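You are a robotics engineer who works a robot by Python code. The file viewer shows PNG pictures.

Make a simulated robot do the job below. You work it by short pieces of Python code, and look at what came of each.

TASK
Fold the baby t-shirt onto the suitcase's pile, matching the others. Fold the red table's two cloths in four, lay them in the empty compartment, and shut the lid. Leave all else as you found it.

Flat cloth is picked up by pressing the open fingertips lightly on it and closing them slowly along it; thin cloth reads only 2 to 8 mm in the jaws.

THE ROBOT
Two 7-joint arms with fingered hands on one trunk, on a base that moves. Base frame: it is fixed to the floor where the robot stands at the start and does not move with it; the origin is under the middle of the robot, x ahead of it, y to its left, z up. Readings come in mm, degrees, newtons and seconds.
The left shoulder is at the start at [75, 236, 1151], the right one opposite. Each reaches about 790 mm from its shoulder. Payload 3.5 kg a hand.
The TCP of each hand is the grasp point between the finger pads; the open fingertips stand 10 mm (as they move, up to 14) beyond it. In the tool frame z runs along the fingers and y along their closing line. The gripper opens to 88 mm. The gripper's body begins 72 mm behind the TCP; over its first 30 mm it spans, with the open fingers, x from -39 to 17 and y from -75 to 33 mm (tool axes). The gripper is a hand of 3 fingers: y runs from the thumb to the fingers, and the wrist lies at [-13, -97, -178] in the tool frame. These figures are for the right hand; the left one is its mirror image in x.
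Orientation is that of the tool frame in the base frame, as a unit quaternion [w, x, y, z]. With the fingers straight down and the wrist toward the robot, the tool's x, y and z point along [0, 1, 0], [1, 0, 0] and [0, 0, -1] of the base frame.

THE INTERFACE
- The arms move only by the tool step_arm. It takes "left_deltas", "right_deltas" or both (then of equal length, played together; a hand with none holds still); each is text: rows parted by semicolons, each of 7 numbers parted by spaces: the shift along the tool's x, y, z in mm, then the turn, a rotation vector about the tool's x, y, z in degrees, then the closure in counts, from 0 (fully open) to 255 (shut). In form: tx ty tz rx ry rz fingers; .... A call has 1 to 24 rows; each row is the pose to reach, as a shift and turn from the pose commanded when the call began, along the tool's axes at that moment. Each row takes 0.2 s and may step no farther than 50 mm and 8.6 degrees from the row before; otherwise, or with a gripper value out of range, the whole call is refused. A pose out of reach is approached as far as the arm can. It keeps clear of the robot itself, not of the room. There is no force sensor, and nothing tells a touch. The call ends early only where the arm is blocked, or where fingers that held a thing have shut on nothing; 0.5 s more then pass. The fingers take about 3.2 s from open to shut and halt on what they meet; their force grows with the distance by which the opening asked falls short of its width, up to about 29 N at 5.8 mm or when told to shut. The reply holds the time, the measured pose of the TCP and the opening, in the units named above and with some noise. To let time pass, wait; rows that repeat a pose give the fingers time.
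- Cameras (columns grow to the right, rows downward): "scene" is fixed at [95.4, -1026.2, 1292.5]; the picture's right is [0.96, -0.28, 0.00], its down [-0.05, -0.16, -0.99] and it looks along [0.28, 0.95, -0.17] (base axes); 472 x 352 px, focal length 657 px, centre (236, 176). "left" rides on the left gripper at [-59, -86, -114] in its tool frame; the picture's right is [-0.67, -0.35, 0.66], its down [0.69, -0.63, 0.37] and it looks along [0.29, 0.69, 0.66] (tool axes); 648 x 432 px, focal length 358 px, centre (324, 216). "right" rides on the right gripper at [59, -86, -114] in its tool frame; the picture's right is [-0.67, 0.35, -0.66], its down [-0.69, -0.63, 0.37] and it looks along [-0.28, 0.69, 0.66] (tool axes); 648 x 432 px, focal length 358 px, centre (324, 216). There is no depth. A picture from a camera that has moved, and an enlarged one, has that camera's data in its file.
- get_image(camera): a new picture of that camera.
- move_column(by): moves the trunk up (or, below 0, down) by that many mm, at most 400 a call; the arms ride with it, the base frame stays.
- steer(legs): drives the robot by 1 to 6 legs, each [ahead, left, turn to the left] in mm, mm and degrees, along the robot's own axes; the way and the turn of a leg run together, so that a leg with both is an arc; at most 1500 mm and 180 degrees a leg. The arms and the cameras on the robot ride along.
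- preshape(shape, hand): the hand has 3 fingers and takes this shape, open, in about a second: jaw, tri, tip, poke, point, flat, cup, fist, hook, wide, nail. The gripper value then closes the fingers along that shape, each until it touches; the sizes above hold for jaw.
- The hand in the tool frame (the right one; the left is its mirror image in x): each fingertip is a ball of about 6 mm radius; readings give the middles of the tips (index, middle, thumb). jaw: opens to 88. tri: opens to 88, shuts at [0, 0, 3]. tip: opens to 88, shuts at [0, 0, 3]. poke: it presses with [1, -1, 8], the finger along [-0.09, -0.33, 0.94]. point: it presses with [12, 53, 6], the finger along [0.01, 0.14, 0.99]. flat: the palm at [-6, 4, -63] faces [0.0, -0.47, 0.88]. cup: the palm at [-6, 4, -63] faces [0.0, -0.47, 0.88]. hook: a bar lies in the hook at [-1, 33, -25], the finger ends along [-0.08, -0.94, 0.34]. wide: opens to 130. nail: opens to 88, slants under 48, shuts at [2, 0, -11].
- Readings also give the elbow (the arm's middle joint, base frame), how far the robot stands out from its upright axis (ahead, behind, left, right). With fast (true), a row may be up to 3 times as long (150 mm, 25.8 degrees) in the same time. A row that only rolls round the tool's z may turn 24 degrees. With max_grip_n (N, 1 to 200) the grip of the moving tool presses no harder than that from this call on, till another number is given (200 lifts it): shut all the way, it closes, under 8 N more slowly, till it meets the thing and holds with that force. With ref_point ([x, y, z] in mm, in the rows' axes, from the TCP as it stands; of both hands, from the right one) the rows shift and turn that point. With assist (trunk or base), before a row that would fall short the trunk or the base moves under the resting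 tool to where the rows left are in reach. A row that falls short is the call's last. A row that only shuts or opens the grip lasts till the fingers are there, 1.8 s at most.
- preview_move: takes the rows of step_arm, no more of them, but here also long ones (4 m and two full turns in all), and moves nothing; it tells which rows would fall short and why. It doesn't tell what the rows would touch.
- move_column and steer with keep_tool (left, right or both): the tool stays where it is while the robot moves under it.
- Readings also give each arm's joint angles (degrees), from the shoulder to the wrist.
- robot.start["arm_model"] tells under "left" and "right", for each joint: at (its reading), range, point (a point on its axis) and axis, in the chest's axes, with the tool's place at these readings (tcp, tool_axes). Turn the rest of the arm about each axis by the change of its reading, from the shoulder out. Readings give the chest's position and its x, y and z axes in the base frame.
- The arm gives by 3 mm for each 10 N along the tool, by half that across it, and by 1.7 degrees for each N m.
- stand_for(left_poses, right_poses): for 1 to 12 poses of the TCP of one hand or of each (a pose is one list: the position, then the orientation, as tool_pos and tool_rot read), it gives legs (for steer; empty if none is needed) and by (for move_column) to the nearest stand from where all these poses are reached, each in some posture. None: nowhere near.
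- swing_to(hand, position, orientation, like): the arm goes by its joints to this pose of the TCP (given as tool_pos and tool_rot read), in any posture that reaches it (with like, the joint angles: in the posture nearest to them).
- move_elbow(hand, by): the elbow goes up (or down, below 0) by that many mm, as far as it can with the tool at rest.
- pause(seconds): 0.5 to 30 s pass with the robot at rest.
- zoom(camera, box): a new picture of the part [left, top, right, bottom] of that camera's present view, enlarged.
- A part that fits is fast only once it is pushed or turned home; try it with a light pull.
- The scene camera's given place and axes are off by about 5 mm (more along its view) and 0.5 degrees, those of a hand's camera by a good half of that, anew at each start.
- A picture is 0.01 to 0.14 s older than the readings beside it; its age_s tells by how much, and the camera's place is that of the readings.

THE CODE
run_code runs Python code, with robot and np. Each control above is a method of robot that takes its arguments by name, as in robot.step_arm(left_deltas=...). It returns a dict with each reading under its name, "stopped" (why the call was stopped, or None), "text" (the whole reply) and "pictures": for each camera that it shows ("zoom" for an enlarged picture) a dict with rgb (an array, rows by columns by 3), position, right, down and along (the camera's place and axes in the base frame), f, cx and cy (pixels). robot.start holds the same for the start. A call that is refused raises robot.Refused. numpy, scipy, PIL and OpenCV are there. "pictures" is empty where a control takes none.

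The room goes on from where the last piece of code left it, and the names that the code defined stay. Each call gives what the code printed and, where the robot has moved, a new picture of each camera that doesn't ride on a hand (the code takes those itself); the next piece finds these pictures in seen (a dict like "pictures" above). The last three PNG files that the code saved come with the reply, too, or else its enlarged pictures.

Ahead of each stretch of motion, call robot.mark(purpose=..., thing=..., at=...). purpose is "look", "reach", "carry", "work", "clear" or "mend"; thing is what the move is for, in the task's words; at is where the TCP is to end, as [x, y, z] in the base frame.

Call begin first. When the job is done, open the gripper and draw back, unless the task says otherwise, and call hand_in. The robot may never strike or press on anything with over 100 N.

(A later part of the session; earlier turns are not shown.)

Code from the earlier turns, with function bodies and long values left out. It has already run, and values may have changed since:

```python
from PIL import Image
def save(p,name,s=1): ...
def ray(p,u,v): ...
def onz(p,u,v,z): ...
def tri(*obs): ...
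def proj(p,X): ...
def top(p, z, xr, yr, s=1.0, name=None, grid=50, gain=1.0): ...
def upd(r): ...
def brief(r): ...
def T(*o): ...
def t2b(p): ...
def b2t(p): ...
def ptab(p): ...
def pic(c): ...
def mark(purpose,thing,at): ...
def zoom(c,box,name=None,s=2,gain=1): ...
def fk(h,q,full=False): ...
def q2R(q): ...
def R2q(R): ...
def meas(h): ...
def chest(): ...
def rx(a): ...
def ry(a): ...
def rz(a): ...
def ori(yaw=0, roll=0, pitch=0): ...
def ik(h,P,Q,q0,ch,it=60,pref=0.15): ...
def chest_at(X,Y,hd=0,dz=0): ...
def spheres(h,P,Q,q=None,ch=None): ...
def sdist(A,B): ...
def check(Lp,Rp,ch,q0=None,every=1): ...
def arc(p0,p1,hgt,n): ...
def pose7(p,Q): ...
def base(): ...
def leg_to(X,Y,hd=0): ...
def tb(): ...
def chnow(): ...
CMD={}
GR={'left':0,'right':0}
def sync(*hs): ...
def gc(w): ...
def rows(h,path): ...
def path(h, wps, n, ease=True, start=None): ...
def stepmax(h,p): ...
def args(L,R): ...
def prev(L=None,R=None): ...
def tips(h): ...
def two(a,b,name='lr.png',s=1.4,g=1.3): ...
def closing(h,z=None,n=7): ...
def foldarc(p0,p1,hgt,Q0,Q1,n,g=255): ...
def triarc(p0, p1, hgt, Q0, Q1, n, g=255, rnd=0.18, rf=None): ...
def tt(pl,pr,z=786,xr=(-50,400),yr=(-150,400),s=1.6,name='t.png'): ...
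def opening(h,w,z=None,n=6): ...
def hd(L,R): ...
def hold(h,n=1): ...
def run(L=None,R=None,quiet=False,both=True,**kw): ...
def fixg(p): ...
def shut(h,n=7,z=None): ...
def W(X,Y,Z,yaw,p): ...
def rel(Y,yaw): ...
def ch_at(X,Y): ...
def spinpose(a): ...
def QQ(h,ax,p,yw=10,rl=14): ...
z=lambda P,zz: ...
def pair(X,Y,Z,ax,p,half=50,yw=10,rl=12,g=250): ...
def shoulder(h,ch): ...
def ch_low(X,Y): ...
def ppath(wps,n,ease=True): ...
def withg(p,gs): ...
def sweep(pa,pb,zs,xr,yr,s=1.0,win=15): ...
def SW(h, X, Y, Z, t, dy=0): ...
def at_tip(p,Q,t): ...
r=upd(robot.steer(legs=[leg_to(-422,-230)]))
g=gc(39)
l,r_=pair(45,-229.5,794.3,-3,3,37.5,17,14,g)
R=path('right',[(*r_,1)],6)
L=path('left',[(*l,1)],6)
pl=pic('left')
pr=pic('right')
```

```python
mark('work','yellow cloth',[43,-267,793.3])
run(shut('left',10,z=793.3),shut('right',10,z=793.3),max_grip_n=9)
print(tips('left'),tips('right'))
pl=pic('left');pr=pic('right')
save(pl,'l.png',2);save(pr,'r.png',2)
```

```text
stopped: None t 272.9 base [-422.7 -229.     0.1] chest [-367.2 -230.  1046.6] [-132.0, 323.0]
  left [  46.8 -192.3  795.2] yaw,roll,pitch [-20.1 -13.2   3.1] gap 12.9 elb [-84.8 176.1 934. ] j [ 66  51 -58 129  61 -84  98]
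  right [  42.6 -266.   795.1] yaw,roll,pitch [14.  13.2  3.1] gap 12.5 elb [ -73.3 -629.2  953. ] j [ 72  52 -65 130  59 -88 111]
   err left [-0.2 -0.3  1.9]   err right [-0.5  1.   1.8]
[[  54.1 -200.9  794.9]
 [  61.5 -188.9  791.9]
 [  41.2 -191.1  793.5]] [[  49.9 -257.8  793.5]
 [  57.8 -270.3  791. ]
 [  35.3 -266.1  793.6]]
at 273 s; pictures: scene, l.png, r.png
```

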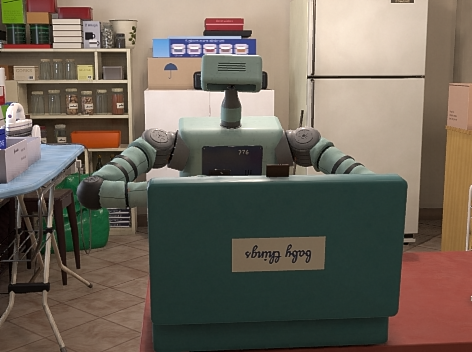

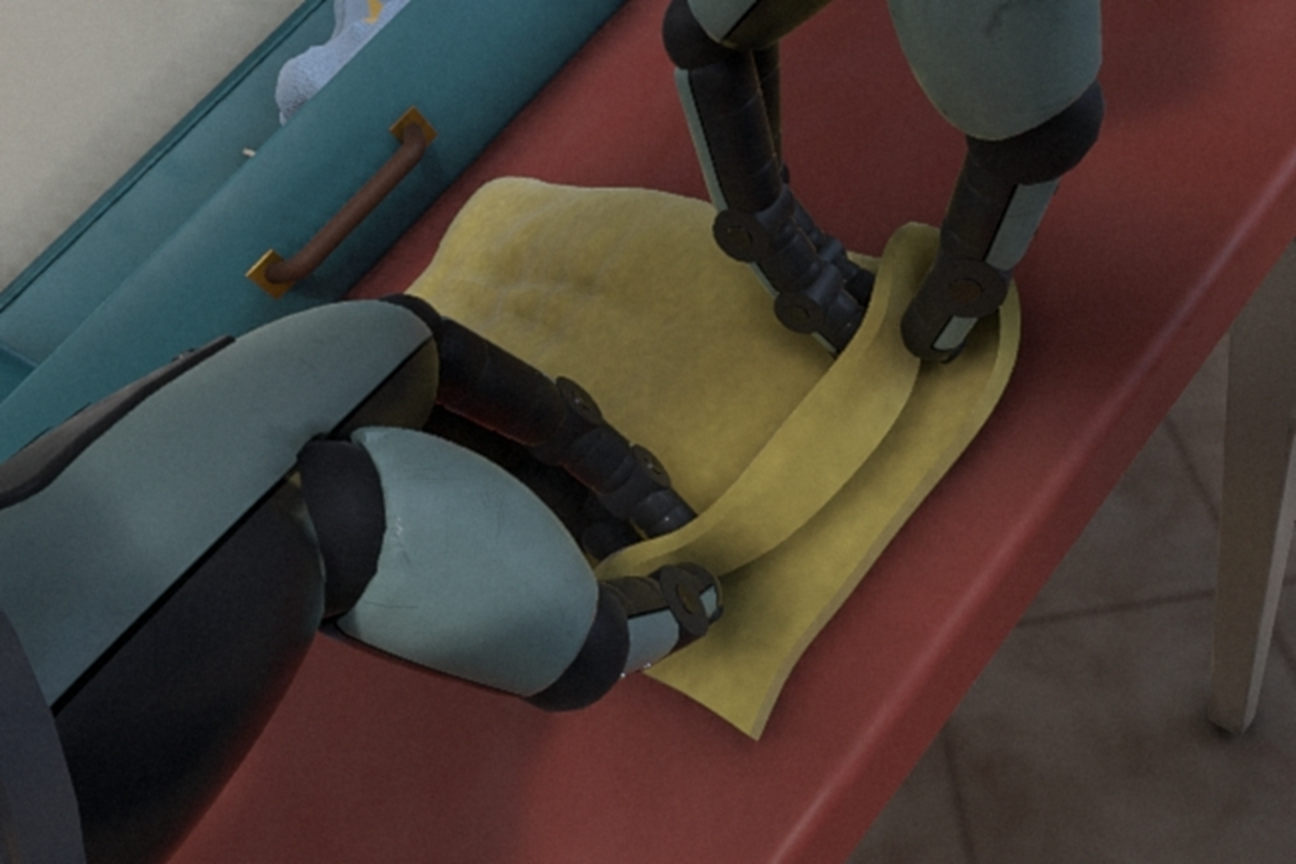

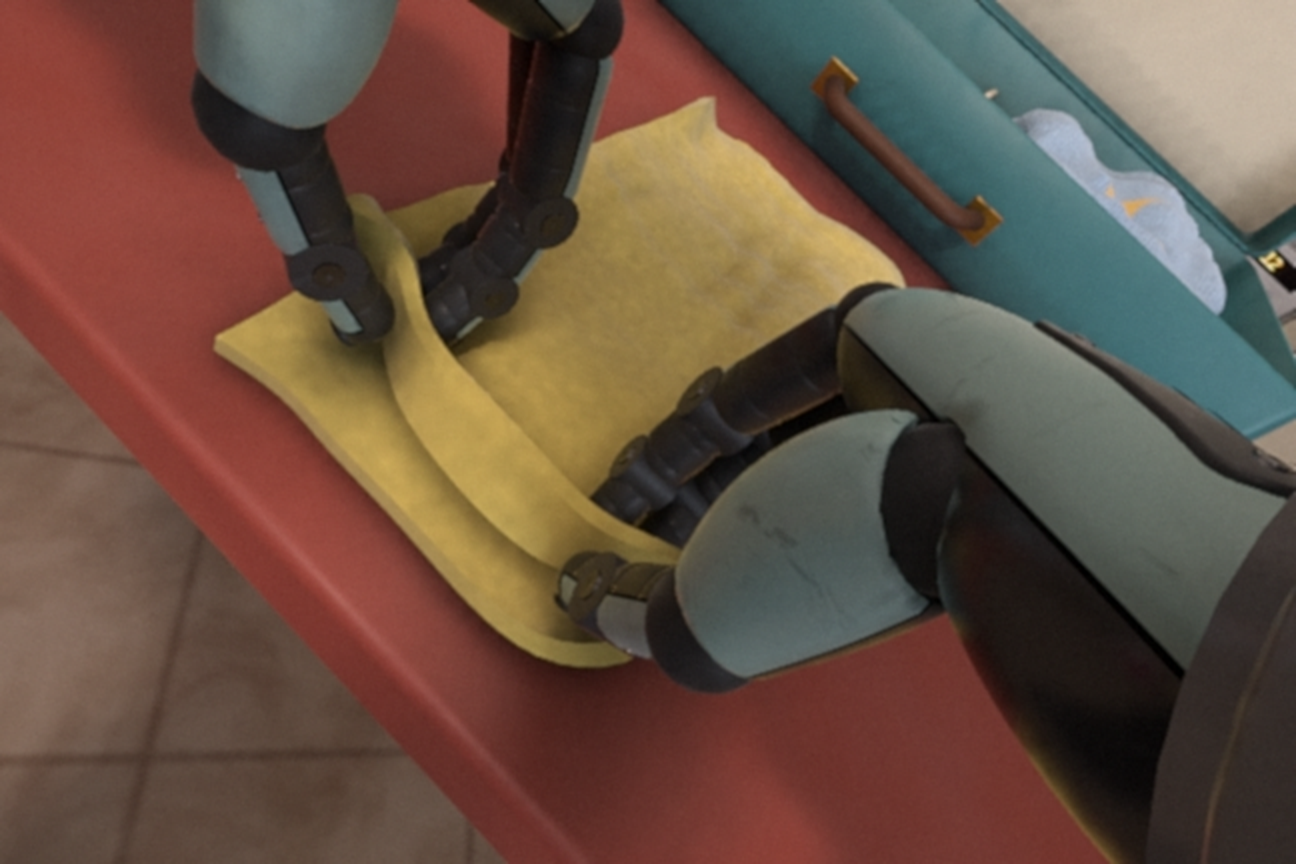

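```python
print([np.round(onz(pl,u/2,v/2,783)[:2]) for u,v in[(755,740),(900,530),(1010,370)]],[np.round(onz(pr,u/2,v/2,783)[:2]) for u,v in[(216,350),(400,530),(560,665)]])
print('table edge',[np.round(onz(pl,u/2,v/2,777)[:2]) for u,v in[(860,795),(1240,290)]],[np.round(onz(pr,u/2,v/2,777)[:2]) for u,v in[(0,287),(510,864)]])
d=np.array([-43,0,1.0]);g=gc(34)
def sh(h,d,g=None): return (CMD[h][0]+d,CMD[h][1],GR[h] if g is None else g)
L=path('left',[sh('left',d)],6);R=path('right',[sh('right',d)],6)
L+=path('left',[sh('left',d+[0,0,8],g)],6,ease=False,start=L[-1]);R+=path('right',[sh('right',d+[0,0,8],g)],6,ease=False,start=R[-1])
L+=path('left',[sh('left',d+[0,0,45],g)],4,start=L[-1]);R+=path('right',[sh('right',d+[0,0,45],g)],4,start=R[-1])
prev(L,R)
mark('mend','yellow cloth',L[-1][0])
run(L,R)
pl=pic('left');pr=pic('right')
save(pl,'l.png',2);save(pr,'r.png',2)
tt(pl,pr,z=786,xr=(-80,330),yr=(-380,-80),s=2)
```

```text
[array([  15., -178.]), array([  18., -227.]), array([  20., -270.])] [array([  15., -178.]), array([  17., -230.]), array([  23., -272.])]
table edge [array([  -4., -183.]), array([  -5., -306.])] [array([  -4., -146.]), array([  -8., -289.])]
every row is in reach
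left fingertips at the last pose, as now bent (base frame): [[611.0, 618.0, 839.0], [621.0, 609.0, 836.0], [622.0, 629.0, 838.0]]
right fingertips at the last pose, as now bent (base frame): [[554.0, 633.0, 838.0], [540.0, 628.0, 835.0], [549.0, 649.0, 838.0]]
stopped: None t 276.4 base [-422.7 -229.     0.1] chest [-366.7 -229.8 1046.5] [-132.0, 323.0]
  left [   3.7 -191.9  839.4] yaw,roll,pitch [-20.  -13.1   3. ] gap 31.9 elb [-75.8 176.9 958. ] j [ 71  53 -56 140  70 -96 110]
  right [  -0.4 -266.6  839. ] yaw,roll,pitch [13.9 13.3  2.9] gap 31.9 elb [ -64.5 -627.5  976. ] j [  76   53  -63  141   70 -101  123]
   err left [-0.2  0.2  0.1]   err right [-0.4  0.4 -0.3]
at 276 s; pictures: scene, l.png, r.png, t.png
```

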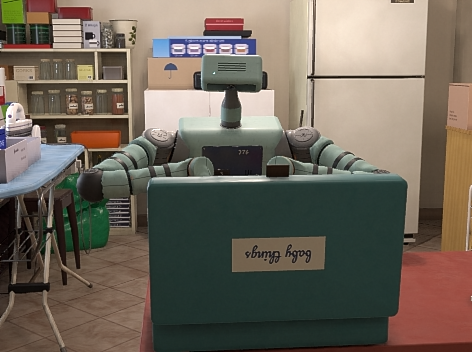

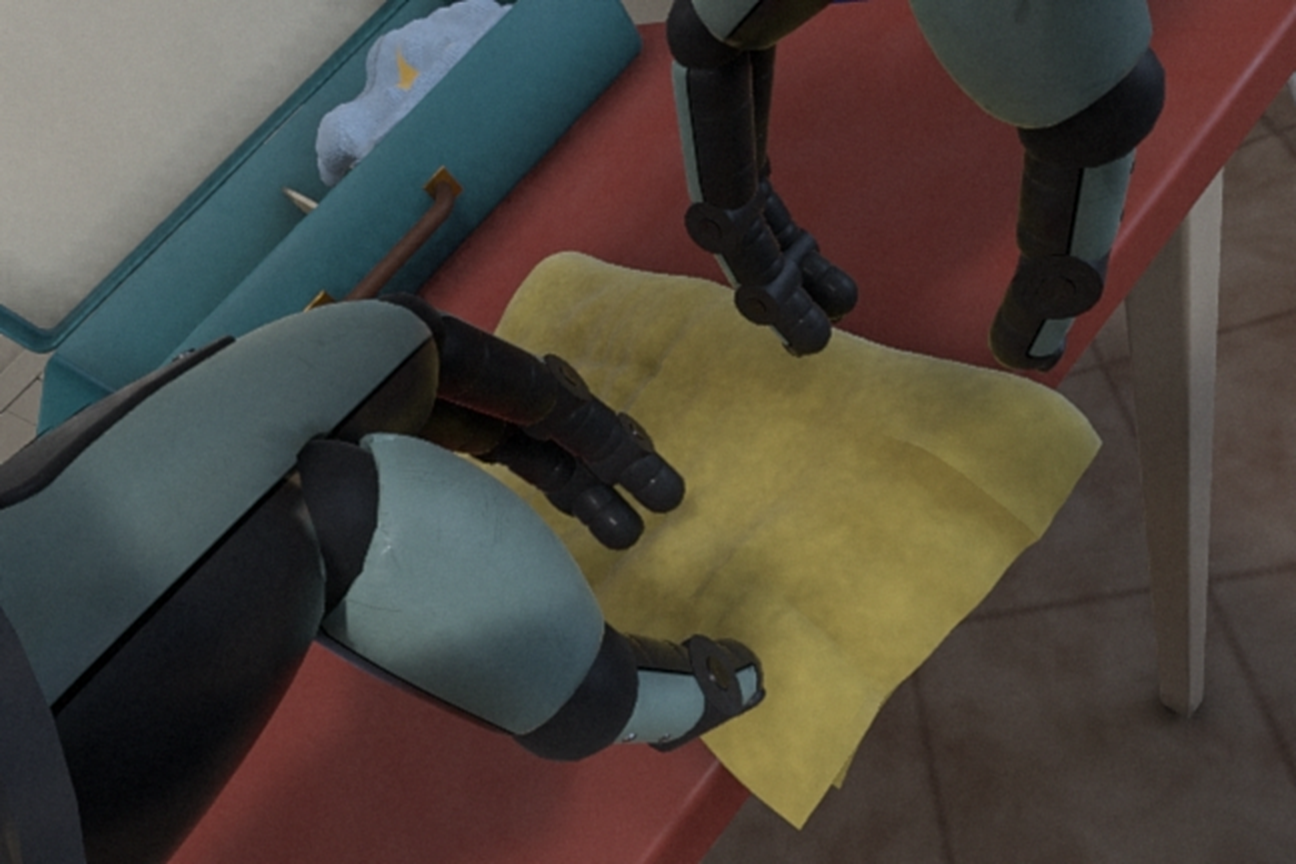

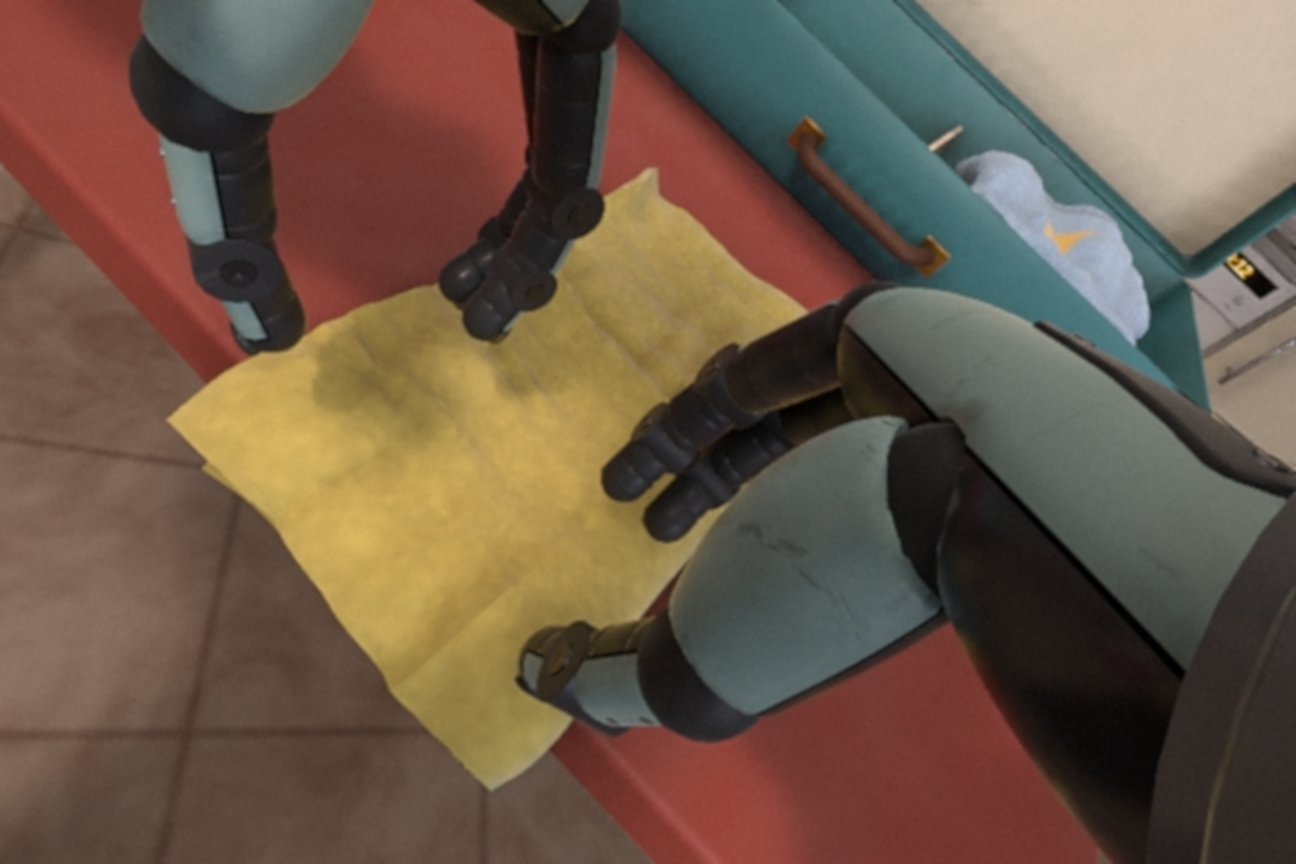

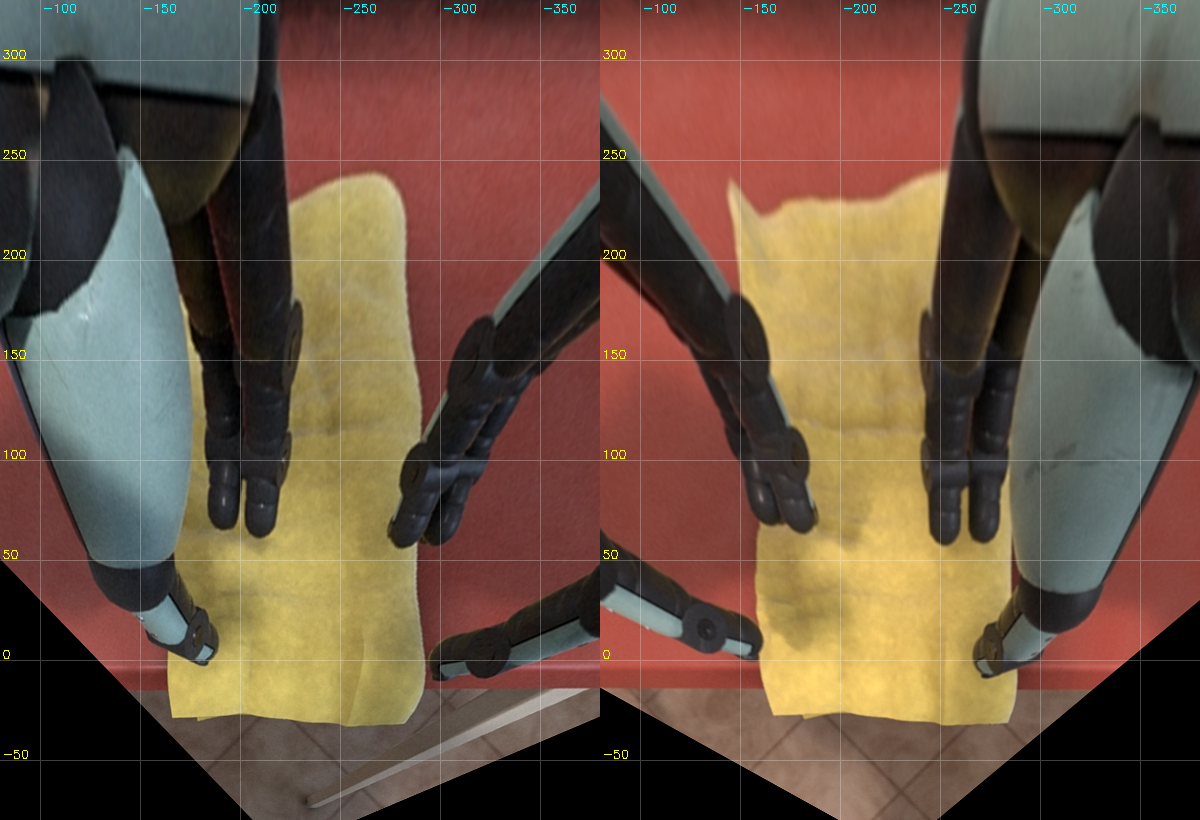

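```python
T((pl,801,828),(pr,168,420));T((pl,841,788),(pr,203,468));T((pl,1102,441),(pr,490,789));T((pl,1037,540),(pr,392,690));T((pl,890,695),(pr,275,525))
print('table face',[np.round(onz(pl,u/2,v/2,zz),1) for u,v,zz in[(715,835,755),(1260,120,755),(672,820,778),(1220,110,778)]],[np.round(onz(pr,u/2,v/2,zz),1) for u,v,zz in[(100,272,755),(600,795,755),(100,218,778),(680,825,778)]])
T((pl,660,864),(pr,130,302))
for B in[(-520,-230),(-540,-230)]:
    PP=[pair(-60,-229,790,0,55,38,20,10),pair(-15,-229,782,0,55,38,20,10),pair(40,-229,850,0,35,38,20,10),pair(100,-229,890,0,15,38,20,10),pair(170,-229,865,0,0,38,20,10),pair(212,-229,808,0,-8,38,20,10)]
    print(B);check([p[0] for p in PP],[p[1] for p in PP],ch_low(*B))
```

```text
[ -27.7 -166.4  785.2] [0.7, 0.7]
[ -26.9 -178.5  778.5] [0.8, 0.8]
[ -30.4 -283.6  784. ] [0.1, 0.1]
[ -33.2 -251.5  788.6] [0.3, 0.3]
[ -25.5 -202.5  783.8] [0.6, 0.6]
table face [array([   0.2, -143.7,  755. ]), array([  -0.1, -429.2,  755. ]), array([   1., -143.,  778.]), array([   1.2, -405.9,  778. ])] [array([  0.6, -96. , 755. ]), array([   2.1, -313.4,  755. ]), array([  0.3, -96.9, 778. ]), array([   1.2, -329.5,  778. ])]
[ -17.6 -141.2  799.9] [2.8, 2.8]
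(-520, -230)
0 l e0 q[ 41  43 -69 132 -26 -81  96] mg12 el[-273  169  821] | r e0 q[ 46  42 -74 131 -24 -86 100] mg13 el[-254 -628  829] | d16
1 l e0 q[ 41  42 -63 124 -26 -72  94] mg20 el[-267  163  820] | r e0 q[ 45  41 -67 123 -24 -75  97] mg21 el[-252 -623  826] | d16
2 l e0 q[ 57  42 -47 125  27 -81  80] mg19 el[-199  149  872] | r e0 q[ 59  42 -50 124  26 -82  83] mg20 el[-191 -611  880] | d16
3 l e0 q[ 74  43 -43 105  64 -84  73] mg39 el[-144  125  947] | r e0 q[ 76  42 -46 104  64 -84  74] mg40 el[-141 -587  953] | d16
4 l e0 q[ 84  34 -45  71  81 -81  54] mg57 el[-116   68  974] | r e0 q[ 86  33 -46  70  81 -79  54] mg56 el[-115 -529  978] | d16
5 l e0 q[ 90  20 -41  34  85 -75  31] mg32 el[-106  -10  984] | r e0 q[ 92  18 -43  31  86 -73  30] mg29 el[-107 -446  990] | d16
(-540, -230)
0 l e0 q[ 42  43 -67 129 -25 -78  96] mg15 el[-285  168  825] | r e0 q[ 47  43 -72 128 -22 -83 100] mg16 el[-266 -627  835] | d16
1 l e0 q[ 43  42 -62 121 -25 -69  94] mg23 el[-278  160  824] | r e0 q[ 47  41 -66 120 -24 -73  97] mg24 el[-264 -621  832] | d16
2 l e0 q[ 59  43 -48 121  27 -77  80] mg23 el[-210  149  884] | r e0 q[ 62  43 -51 120  27 -78  83] mg24 el[-203 -611  892] | d16
3 l e0 q[ 77  43 -46 100  65 -80  70] mg44 el[-158  121  959] | r e0 q[ 80  42 -49  99  64 -79  72] mg45 el[-155 -584  967] | d16
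4 l e0 q[ 87  32 -46  63  83 -77  49] mg55 el[-131   54  985] | r e0 q[ 89  31 -49  62  83 -76  49] mg54 el[-130 -515  990] | d16
5 l e9 q[ 96  15 -41  18  88 -70  20] mg16 el[-126  -46 1008] | r e12 q[ 97  14 -43  16  89 -69  20] mg14 el[-128 -414 1010] | d16
at 276 s; pictures: none, as the robot has not moved
```

```python
mark('reach','yellow cloth',[-10,-267,785])
r=upd(robot.steer(legs=[leg_to(-520,-229)]));sync();print(r['stopped'],base(),meas('left')[0],meas('right')[0])
g=gc(38)
def pp2(wps,n,half,yw,rl,ease=True,start=(None,None)):
    # wps: (X,Y,Z,ax,pitch,closure,weight)
    P=[(pair(*w[:5],half,yw,rl,w[5]),w[6]) for w in wps]
    return path('left',[(*p[0],w) for p,w in P],n,ease,start[0]),path('right',[(*p[1],w) for p,w in P],n,ease,start[1])
L,R=pp2([(-62,-229,795,0,52,g,3),(-42,-229,786,0,55,g,0.8),(-11,-229,785,0,55,g,1.2)],16,38,20,11)
print(hd(L,R),stepmax('left',L));prev(L,R)
run(L,R);print(tips('left'),tips('right'))
pl=pic('left');pr=pic('right')
save(pl,'l.png',2);save(pr,'r.png',2)
```

```text
None (np.float64(-522.0375262716774), np.float64(-227.8251767565381), np.float64(-0.19999999999998863)) [ -92.3 -191.6  838.7] [ -96.8 -266.5  838.5]
19 (np.float64(11.24312091016559), np.float64(6.837857825582812))
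every row is in reach
left fingertips at the last pose, as now bent (base frame): [[608.0, 628.0, 800.0], [620.0, 621.0, 803.0], [633.0, 647.0, 766.0]]
right fingertips at the last pose, as now bent (base frame): [[559.0, 638.0, 801.0], [545.0, 635.0, 803.0], [543.0, 665.0, 765.0]]
stopped: None t 281.6 base [-521.8 -227.8   -0.2] chest [-463.4 -229.6 1046.8] [-132.0, 323.0]
  left [ -11.4 -191.5  785.2] yaw,roll,pitch [-32.6  15.1  50.7] gap 36.5 elb [-201.  166.  889.] j [ 60  47 -83 124 -18 -87 115]
  right [ -11.7 -267.3  785.4] yaw,roll,pitch [ 32.5 -15.1  50.3] gap 36.1 elb [-176.  -614.4  920. ] j [ 70  47 -93 124 -13 -95 125]
   err left [-0.4 -0.5  0.2]   err right [-0.7 -0.3  0.4]
[[   2.4 -205.2  800.5]
 [   7.4 -192.7  803.8]
 [ -22.  -182.9  763.7]] [[   1.7 -254.7  801.3]
 [   7.4 -268.   804.2]
 [ -22.6 -276.   763.9]]
at 282 s; pictures: scene, l.png, r.png
```

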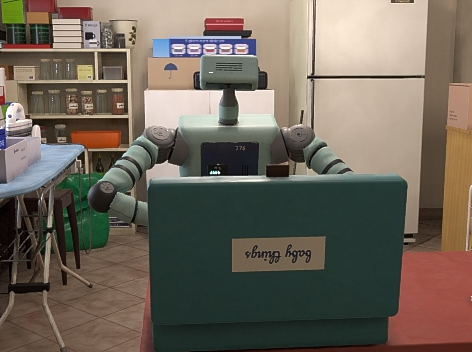

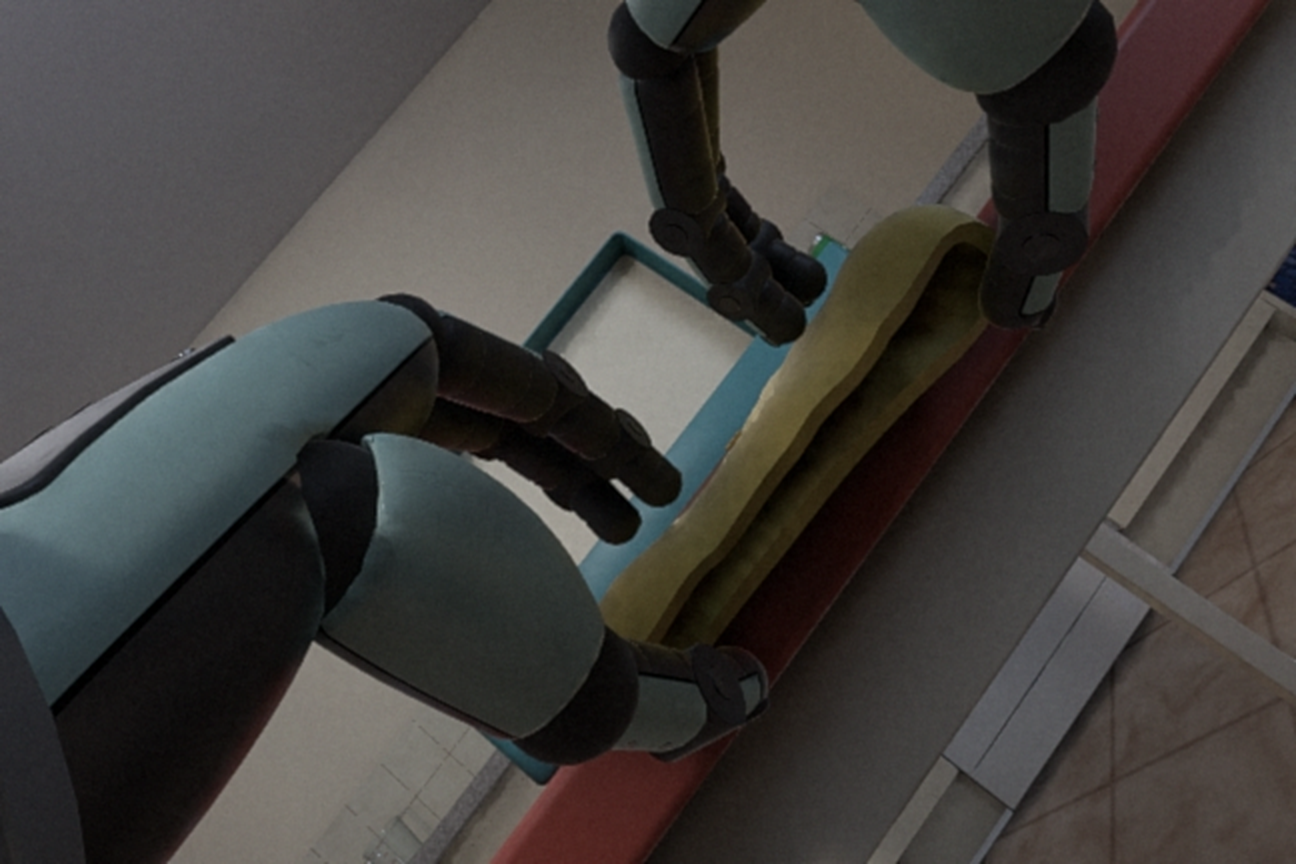

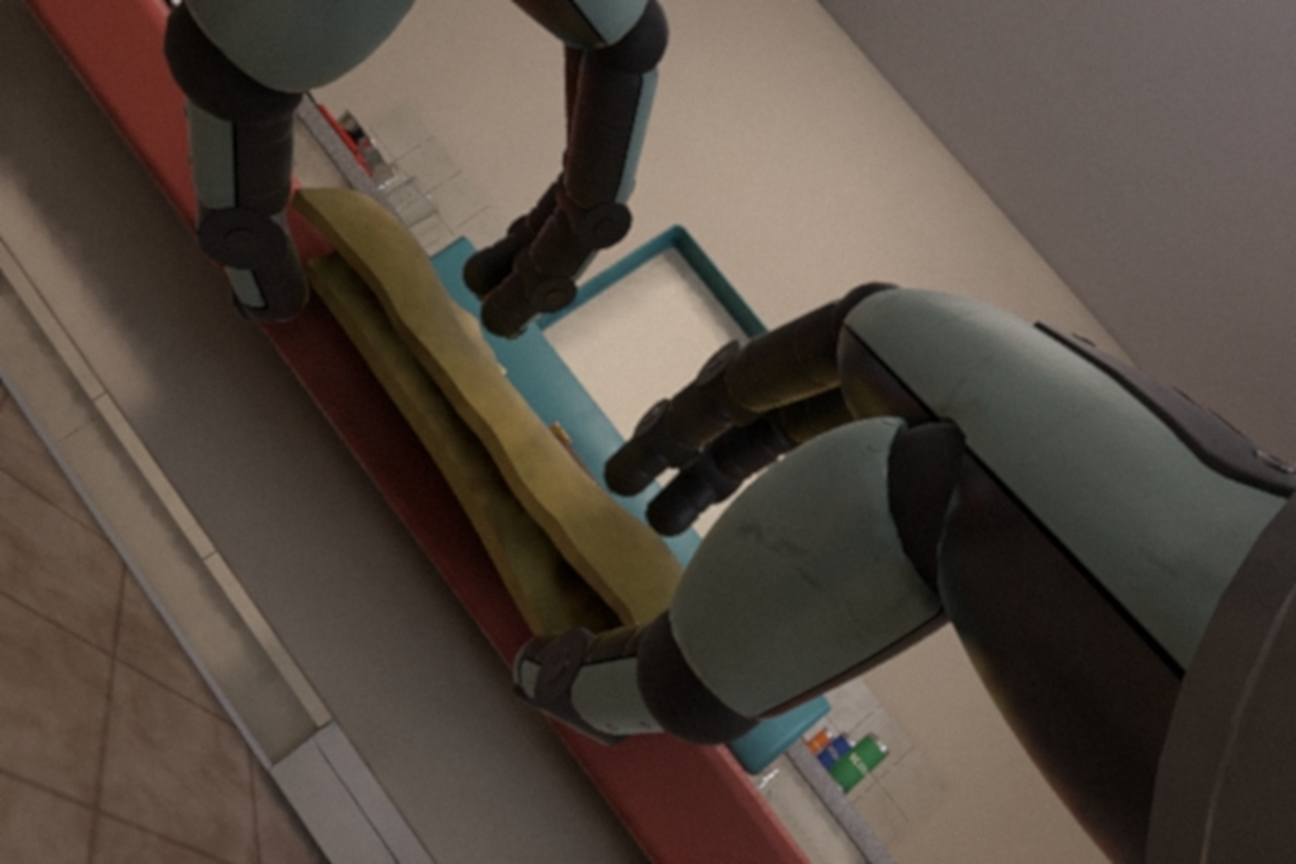

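```python
def onx(p,u,v,X):
    o,d=ray(p,u/2,v/2); return np.round(o+d*(X-o[0])/d[0],1)
print([onx(pl,u,v,-28) for u,v in[(720,640),(840,490),(945,365),(978,335)]])
print([onx(pr,u,v,-28) for u,v in[(306,272),(420,440),(495,570),(530,635)]])
T((pl,621,234),(pr,678,227));T((pl,818,235),(pr,882,742))
zl=zoom('left',[440,80,590,180],'zl.png',1,2.5);zr=zoom('right',[85,80,235,180],'zr.png',1,2.2)
```

```text
[array([ -28. , -187.3,  769.7]), array([ -28. , -223.3,  768.7]), array([ -28. , -255.3,  767. ]), array([ -28. , -264.1,  765.4])]
[array([ -28. , -183.8,  770.4]), array([ -28. , -224.9,  768.6]), array([ -28. , -253.5,  765.4]), array([ -28. , -267. ,  763.4])]
[ -59.3 -229.8  823.1] [0.5, 0.5]
[1180.6 -845.3 1004.7] [1.3, 1.3]
at 282 s; pictures: zl.png, zr.png
```

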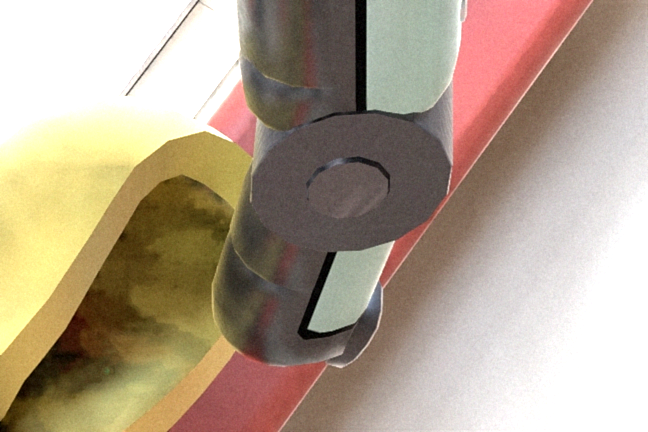

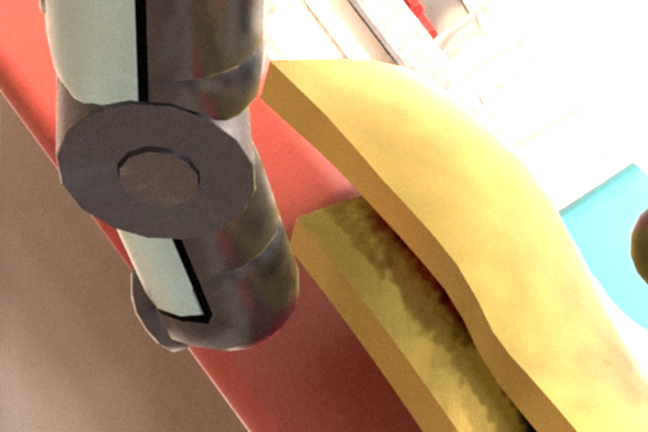

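```python
g=gc(50)
L,R=pp2([(-24,-230,783,0,55,gc(44),1),(-22,-231,779,0,55,g,0.7),(-9,-231,780,0,55,g,1)],9,36.5,20,11)
print(hd(L,R));mark('reach','yellow cloth',R[-1][0])
run(L,R);print(tips('left'),tips('right'))
zl=zoom('left',[330,60,630,260],'zl.png',1,2.5);zr=zoom('right',[50,60,350,260],'zr.png',1,2.2)
pl=pic('left');pr=pic('right')
Image.fromarray(np.clip(np.hstack([pl['rgb'],pr['rgb']])*1.8,0,255).astype(np.uint8)).save('lr.png')
```

```text
17
stopped: None t 283.9 base [-521.8 -227.8   -0.2] chest [-463.4 -229.6 1045.8] [-132.0, 323.0]
  left [  -9.5 -194.4  780.2] yaw,roll,pitch [-32.6  15.1  50.7] gap 49.4 elb [-199.2  162.3  886. ] j [ 60  46 -83 123 -19 -87 116]
  right [  -9.6 -267.8  780.3] yaw,roll,pitch [ 32.5 -15.1  50.3] gap 49.8 elb [-175.3 -613.2  918. ] j [ 70  47 -93 123 -13 -94 125]
   err left [-0.5  0.1  0.2]   err right [-0.6 -0.3  0.3]
[[   8.7 -211.5  801.5]
 [  12.5 -197.1  803.6]
 [ -24.2 -184.3  754.9]] [[   7.9 -252.3  801.2]
 [  13.5 -264.7  803.7]
 [ -23.9 -277.3  754. ]]
at 284 s; pictures: scene, zl.png, zr.png, lr.png
```

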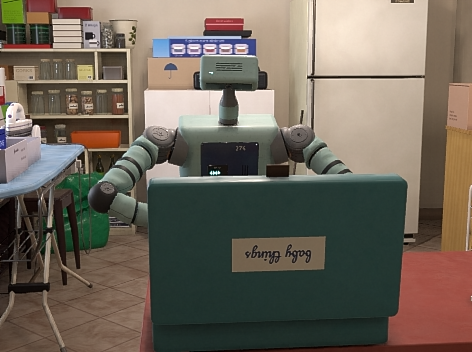

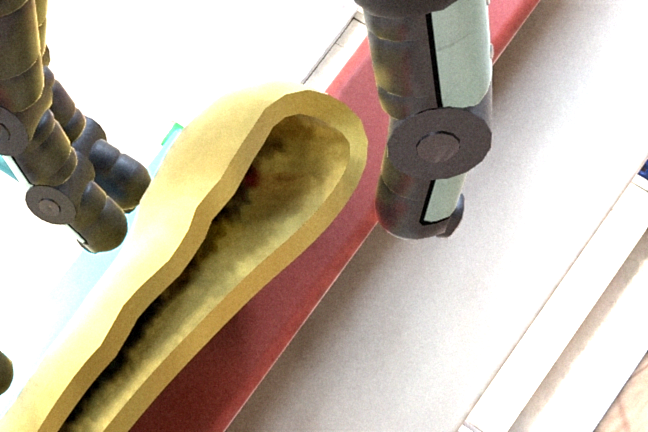

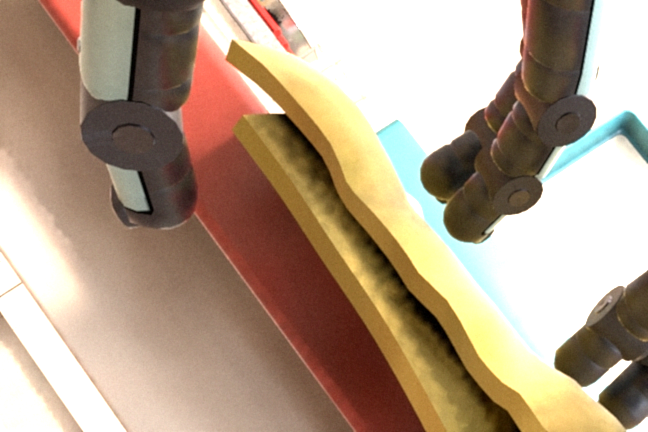

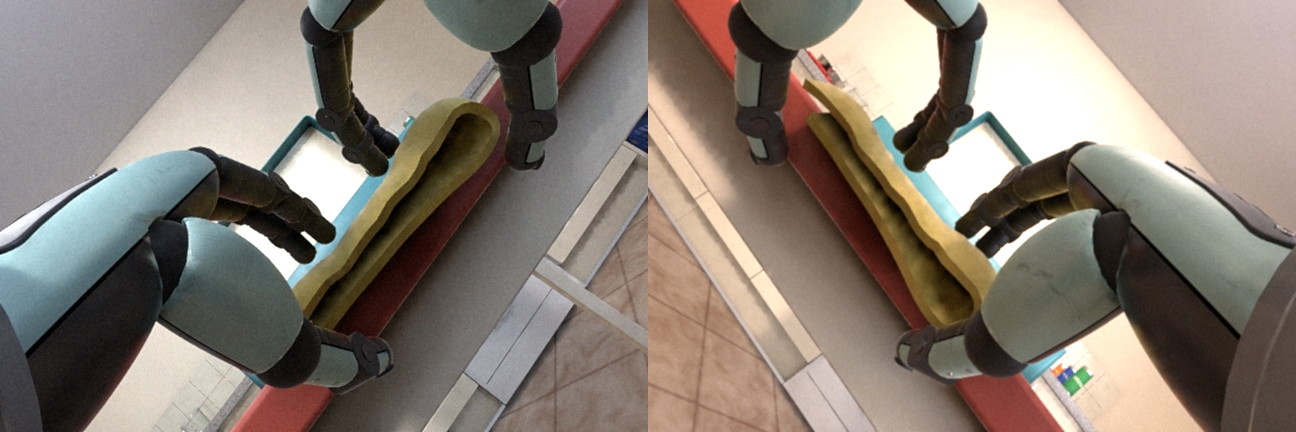

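```python
L,R=pp2([(-5.5,-231,780,0,55,gc(42),1),(-6,-231,782,0,55,gc(28),1.3),(-6.5,-231,787,0,55,gc(12),1.5)],7,36.5,20,11,ease=False)
L+=withg(L[-1],[235,250,250,250,250]);R+=withg(R[-1],[235,250,250,250,250])
mark('work','yellow cloth',R[-1][0])
run(L,R,max_grip_n=9);print(tips('left'),tips('right'))
pl=pic('left');pr=pic('right')
for p,n in((pl,'l.png'),(pr,'r.png')):
    q=dict(p);q['rgb']=np.clip(p['rgb']*1.7,0,255).astype(np.uint8);save(q,n,2)
```

```text
stopped: None t 287.2 base [-521.8 -227.8   -0.2] chest [-463.4 -229.6 1045.9] [-132.0, 323.0]
  left [  -7.1 -194.9  787.7] yaw,roll,pitch [-32.6  15.1  50.7] gap 11.4 elb [-198.3  162.4  889. ] j [ 61  46 -82 124 -18 -87 115]
  right [  -7.2 -267.1  787.9] yaw,roll,pitch [ 32.5 -15.1  50.4] gap 13.7 elb [-174. -614.  922.] j [ 70  47 -92 124 -12 -94 124]
   err left [-0.6 -0.4  0.7]   err right [-0.7  0.4  0.9]
[[  -2.5 -202.4  790.8]
 [   3.3 -190.3  795. ]
 [ -10.5 -193.6  780.8]] [[  -2.4 -258.   793.5]
 [   4.4 -271.2  796.2]
 [ -10.  -268.7  781.9]]
at 287 s; pictures: scene, l.png, r.png
```

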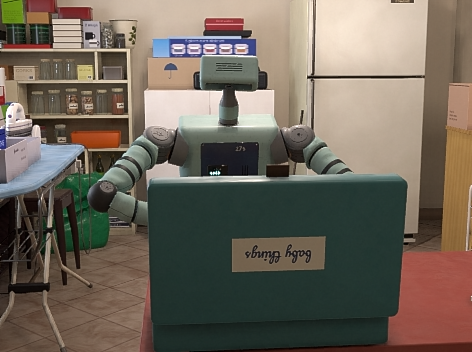

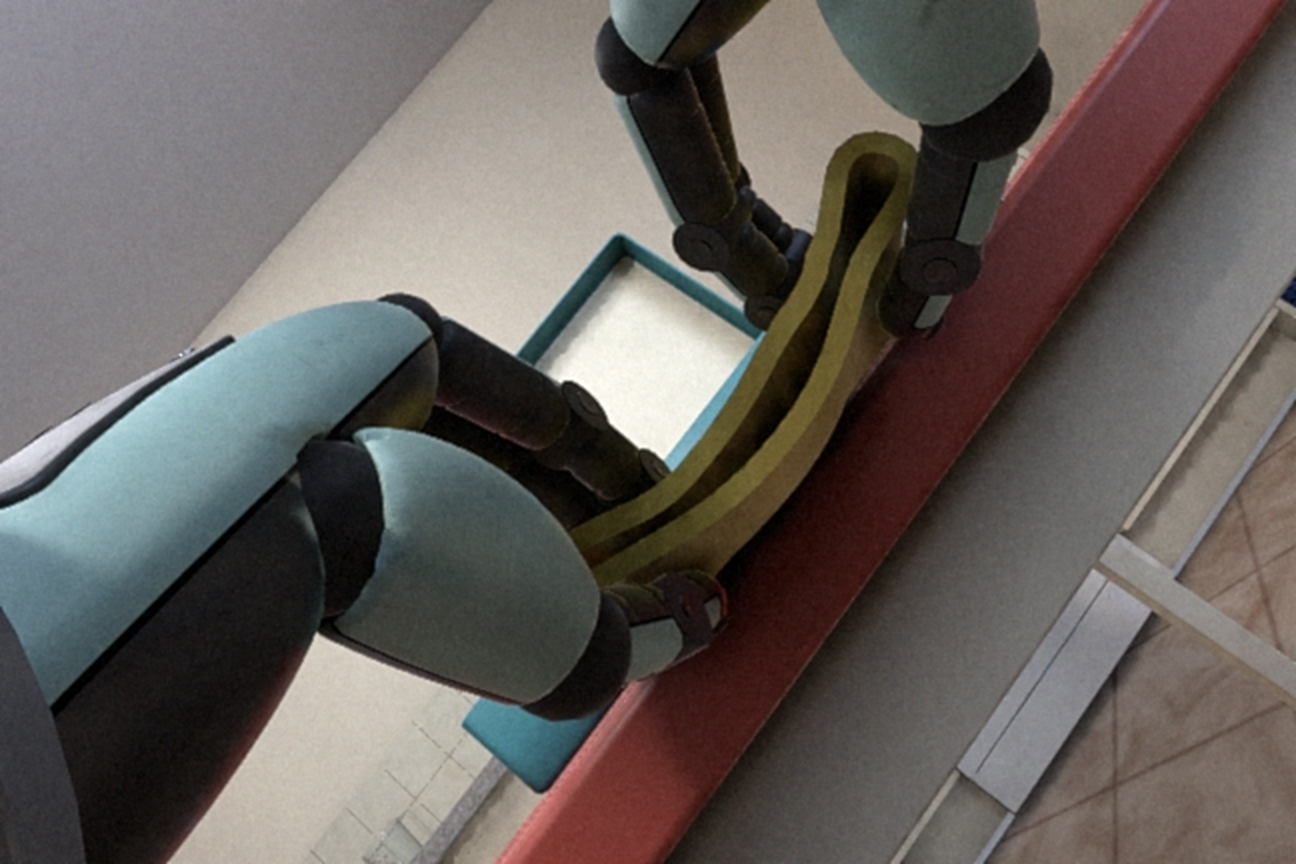

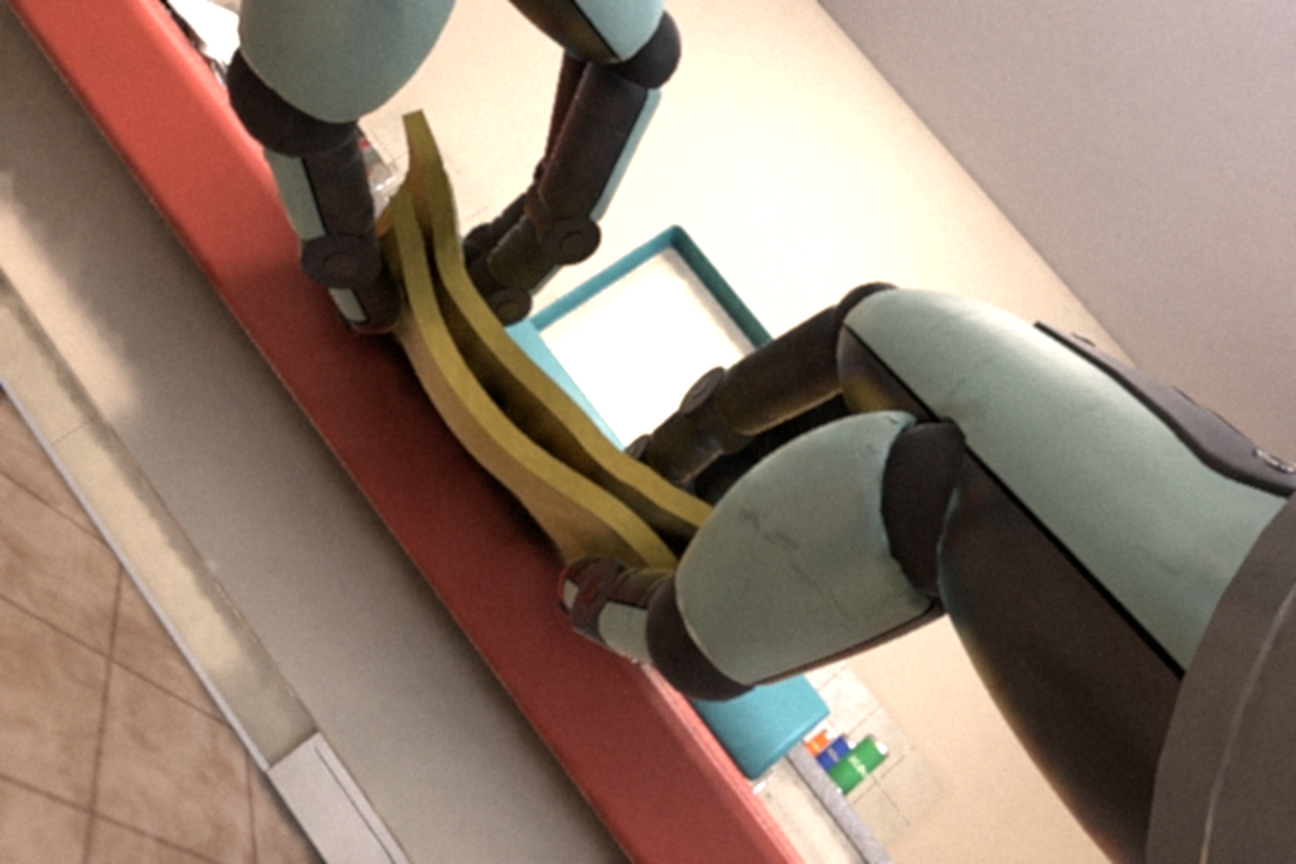

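```python
L,R=pp2([(5,-231,812,0,52,250,0.6),(50,-230,858,0,36,250,1.2),(103,-229,884,0,17,250,1.2),(160,-228,860,0,-2,250,1.3)],16,36.5,20,11)
print(hd(L,R),stepmax('left',L));prev(L,R)
mark('work','yellow cloth',R[-1][0])
run(L,R)
pl=pic('left');pr=pic('right')
save(pl,'l.png',2);save(pr,'r.png',2)
tt(pl,pr,z=790,xr=(0,330),yr=(-380,-80),s=2)
```

```text
17 (np.float64(18.444197584946128), np.float64(5.567503591581133))
every row is in reach
left fingertips at the last pose, as now bent (base frame): [[582.0, 467.0, 859.0], [593.0, 458.0, 857.0], [594.0, 478.0, 860.0]]
right fingertips at the last pose, as now bent (base frame): [[526.0, 475.0, 860.0], [513.0, 472.0, 856.0], [519.0, 492.0, 861.0]]
stopped: None t 291.1 base [-521.8 -227.8   -0.2] chest [-462.2 -229.6 1046.5] [-132.0, 323.0]
  left [ 159.6 -191.5  860.8] yaw,roll,pitch [-19.8 -11.6  -1.7] gap 6.5 elb [-114.7   93.  1045. ] j [ 96  43 -72  75  93 -63  58]
  right [ 159.8 -263.8  860.9] yaw,roll,pitch [20.1 11.5 -1.8] gap 11.4 elb [-114.5 -542.4 1084. ] j [106  43 -87  73 100 -52  55]
   err left [-0.4  0.   0.8]   err right [-0.2  0.7  0.9]
at 291 s; pictures: scene, l.png, r.png, t.png
```

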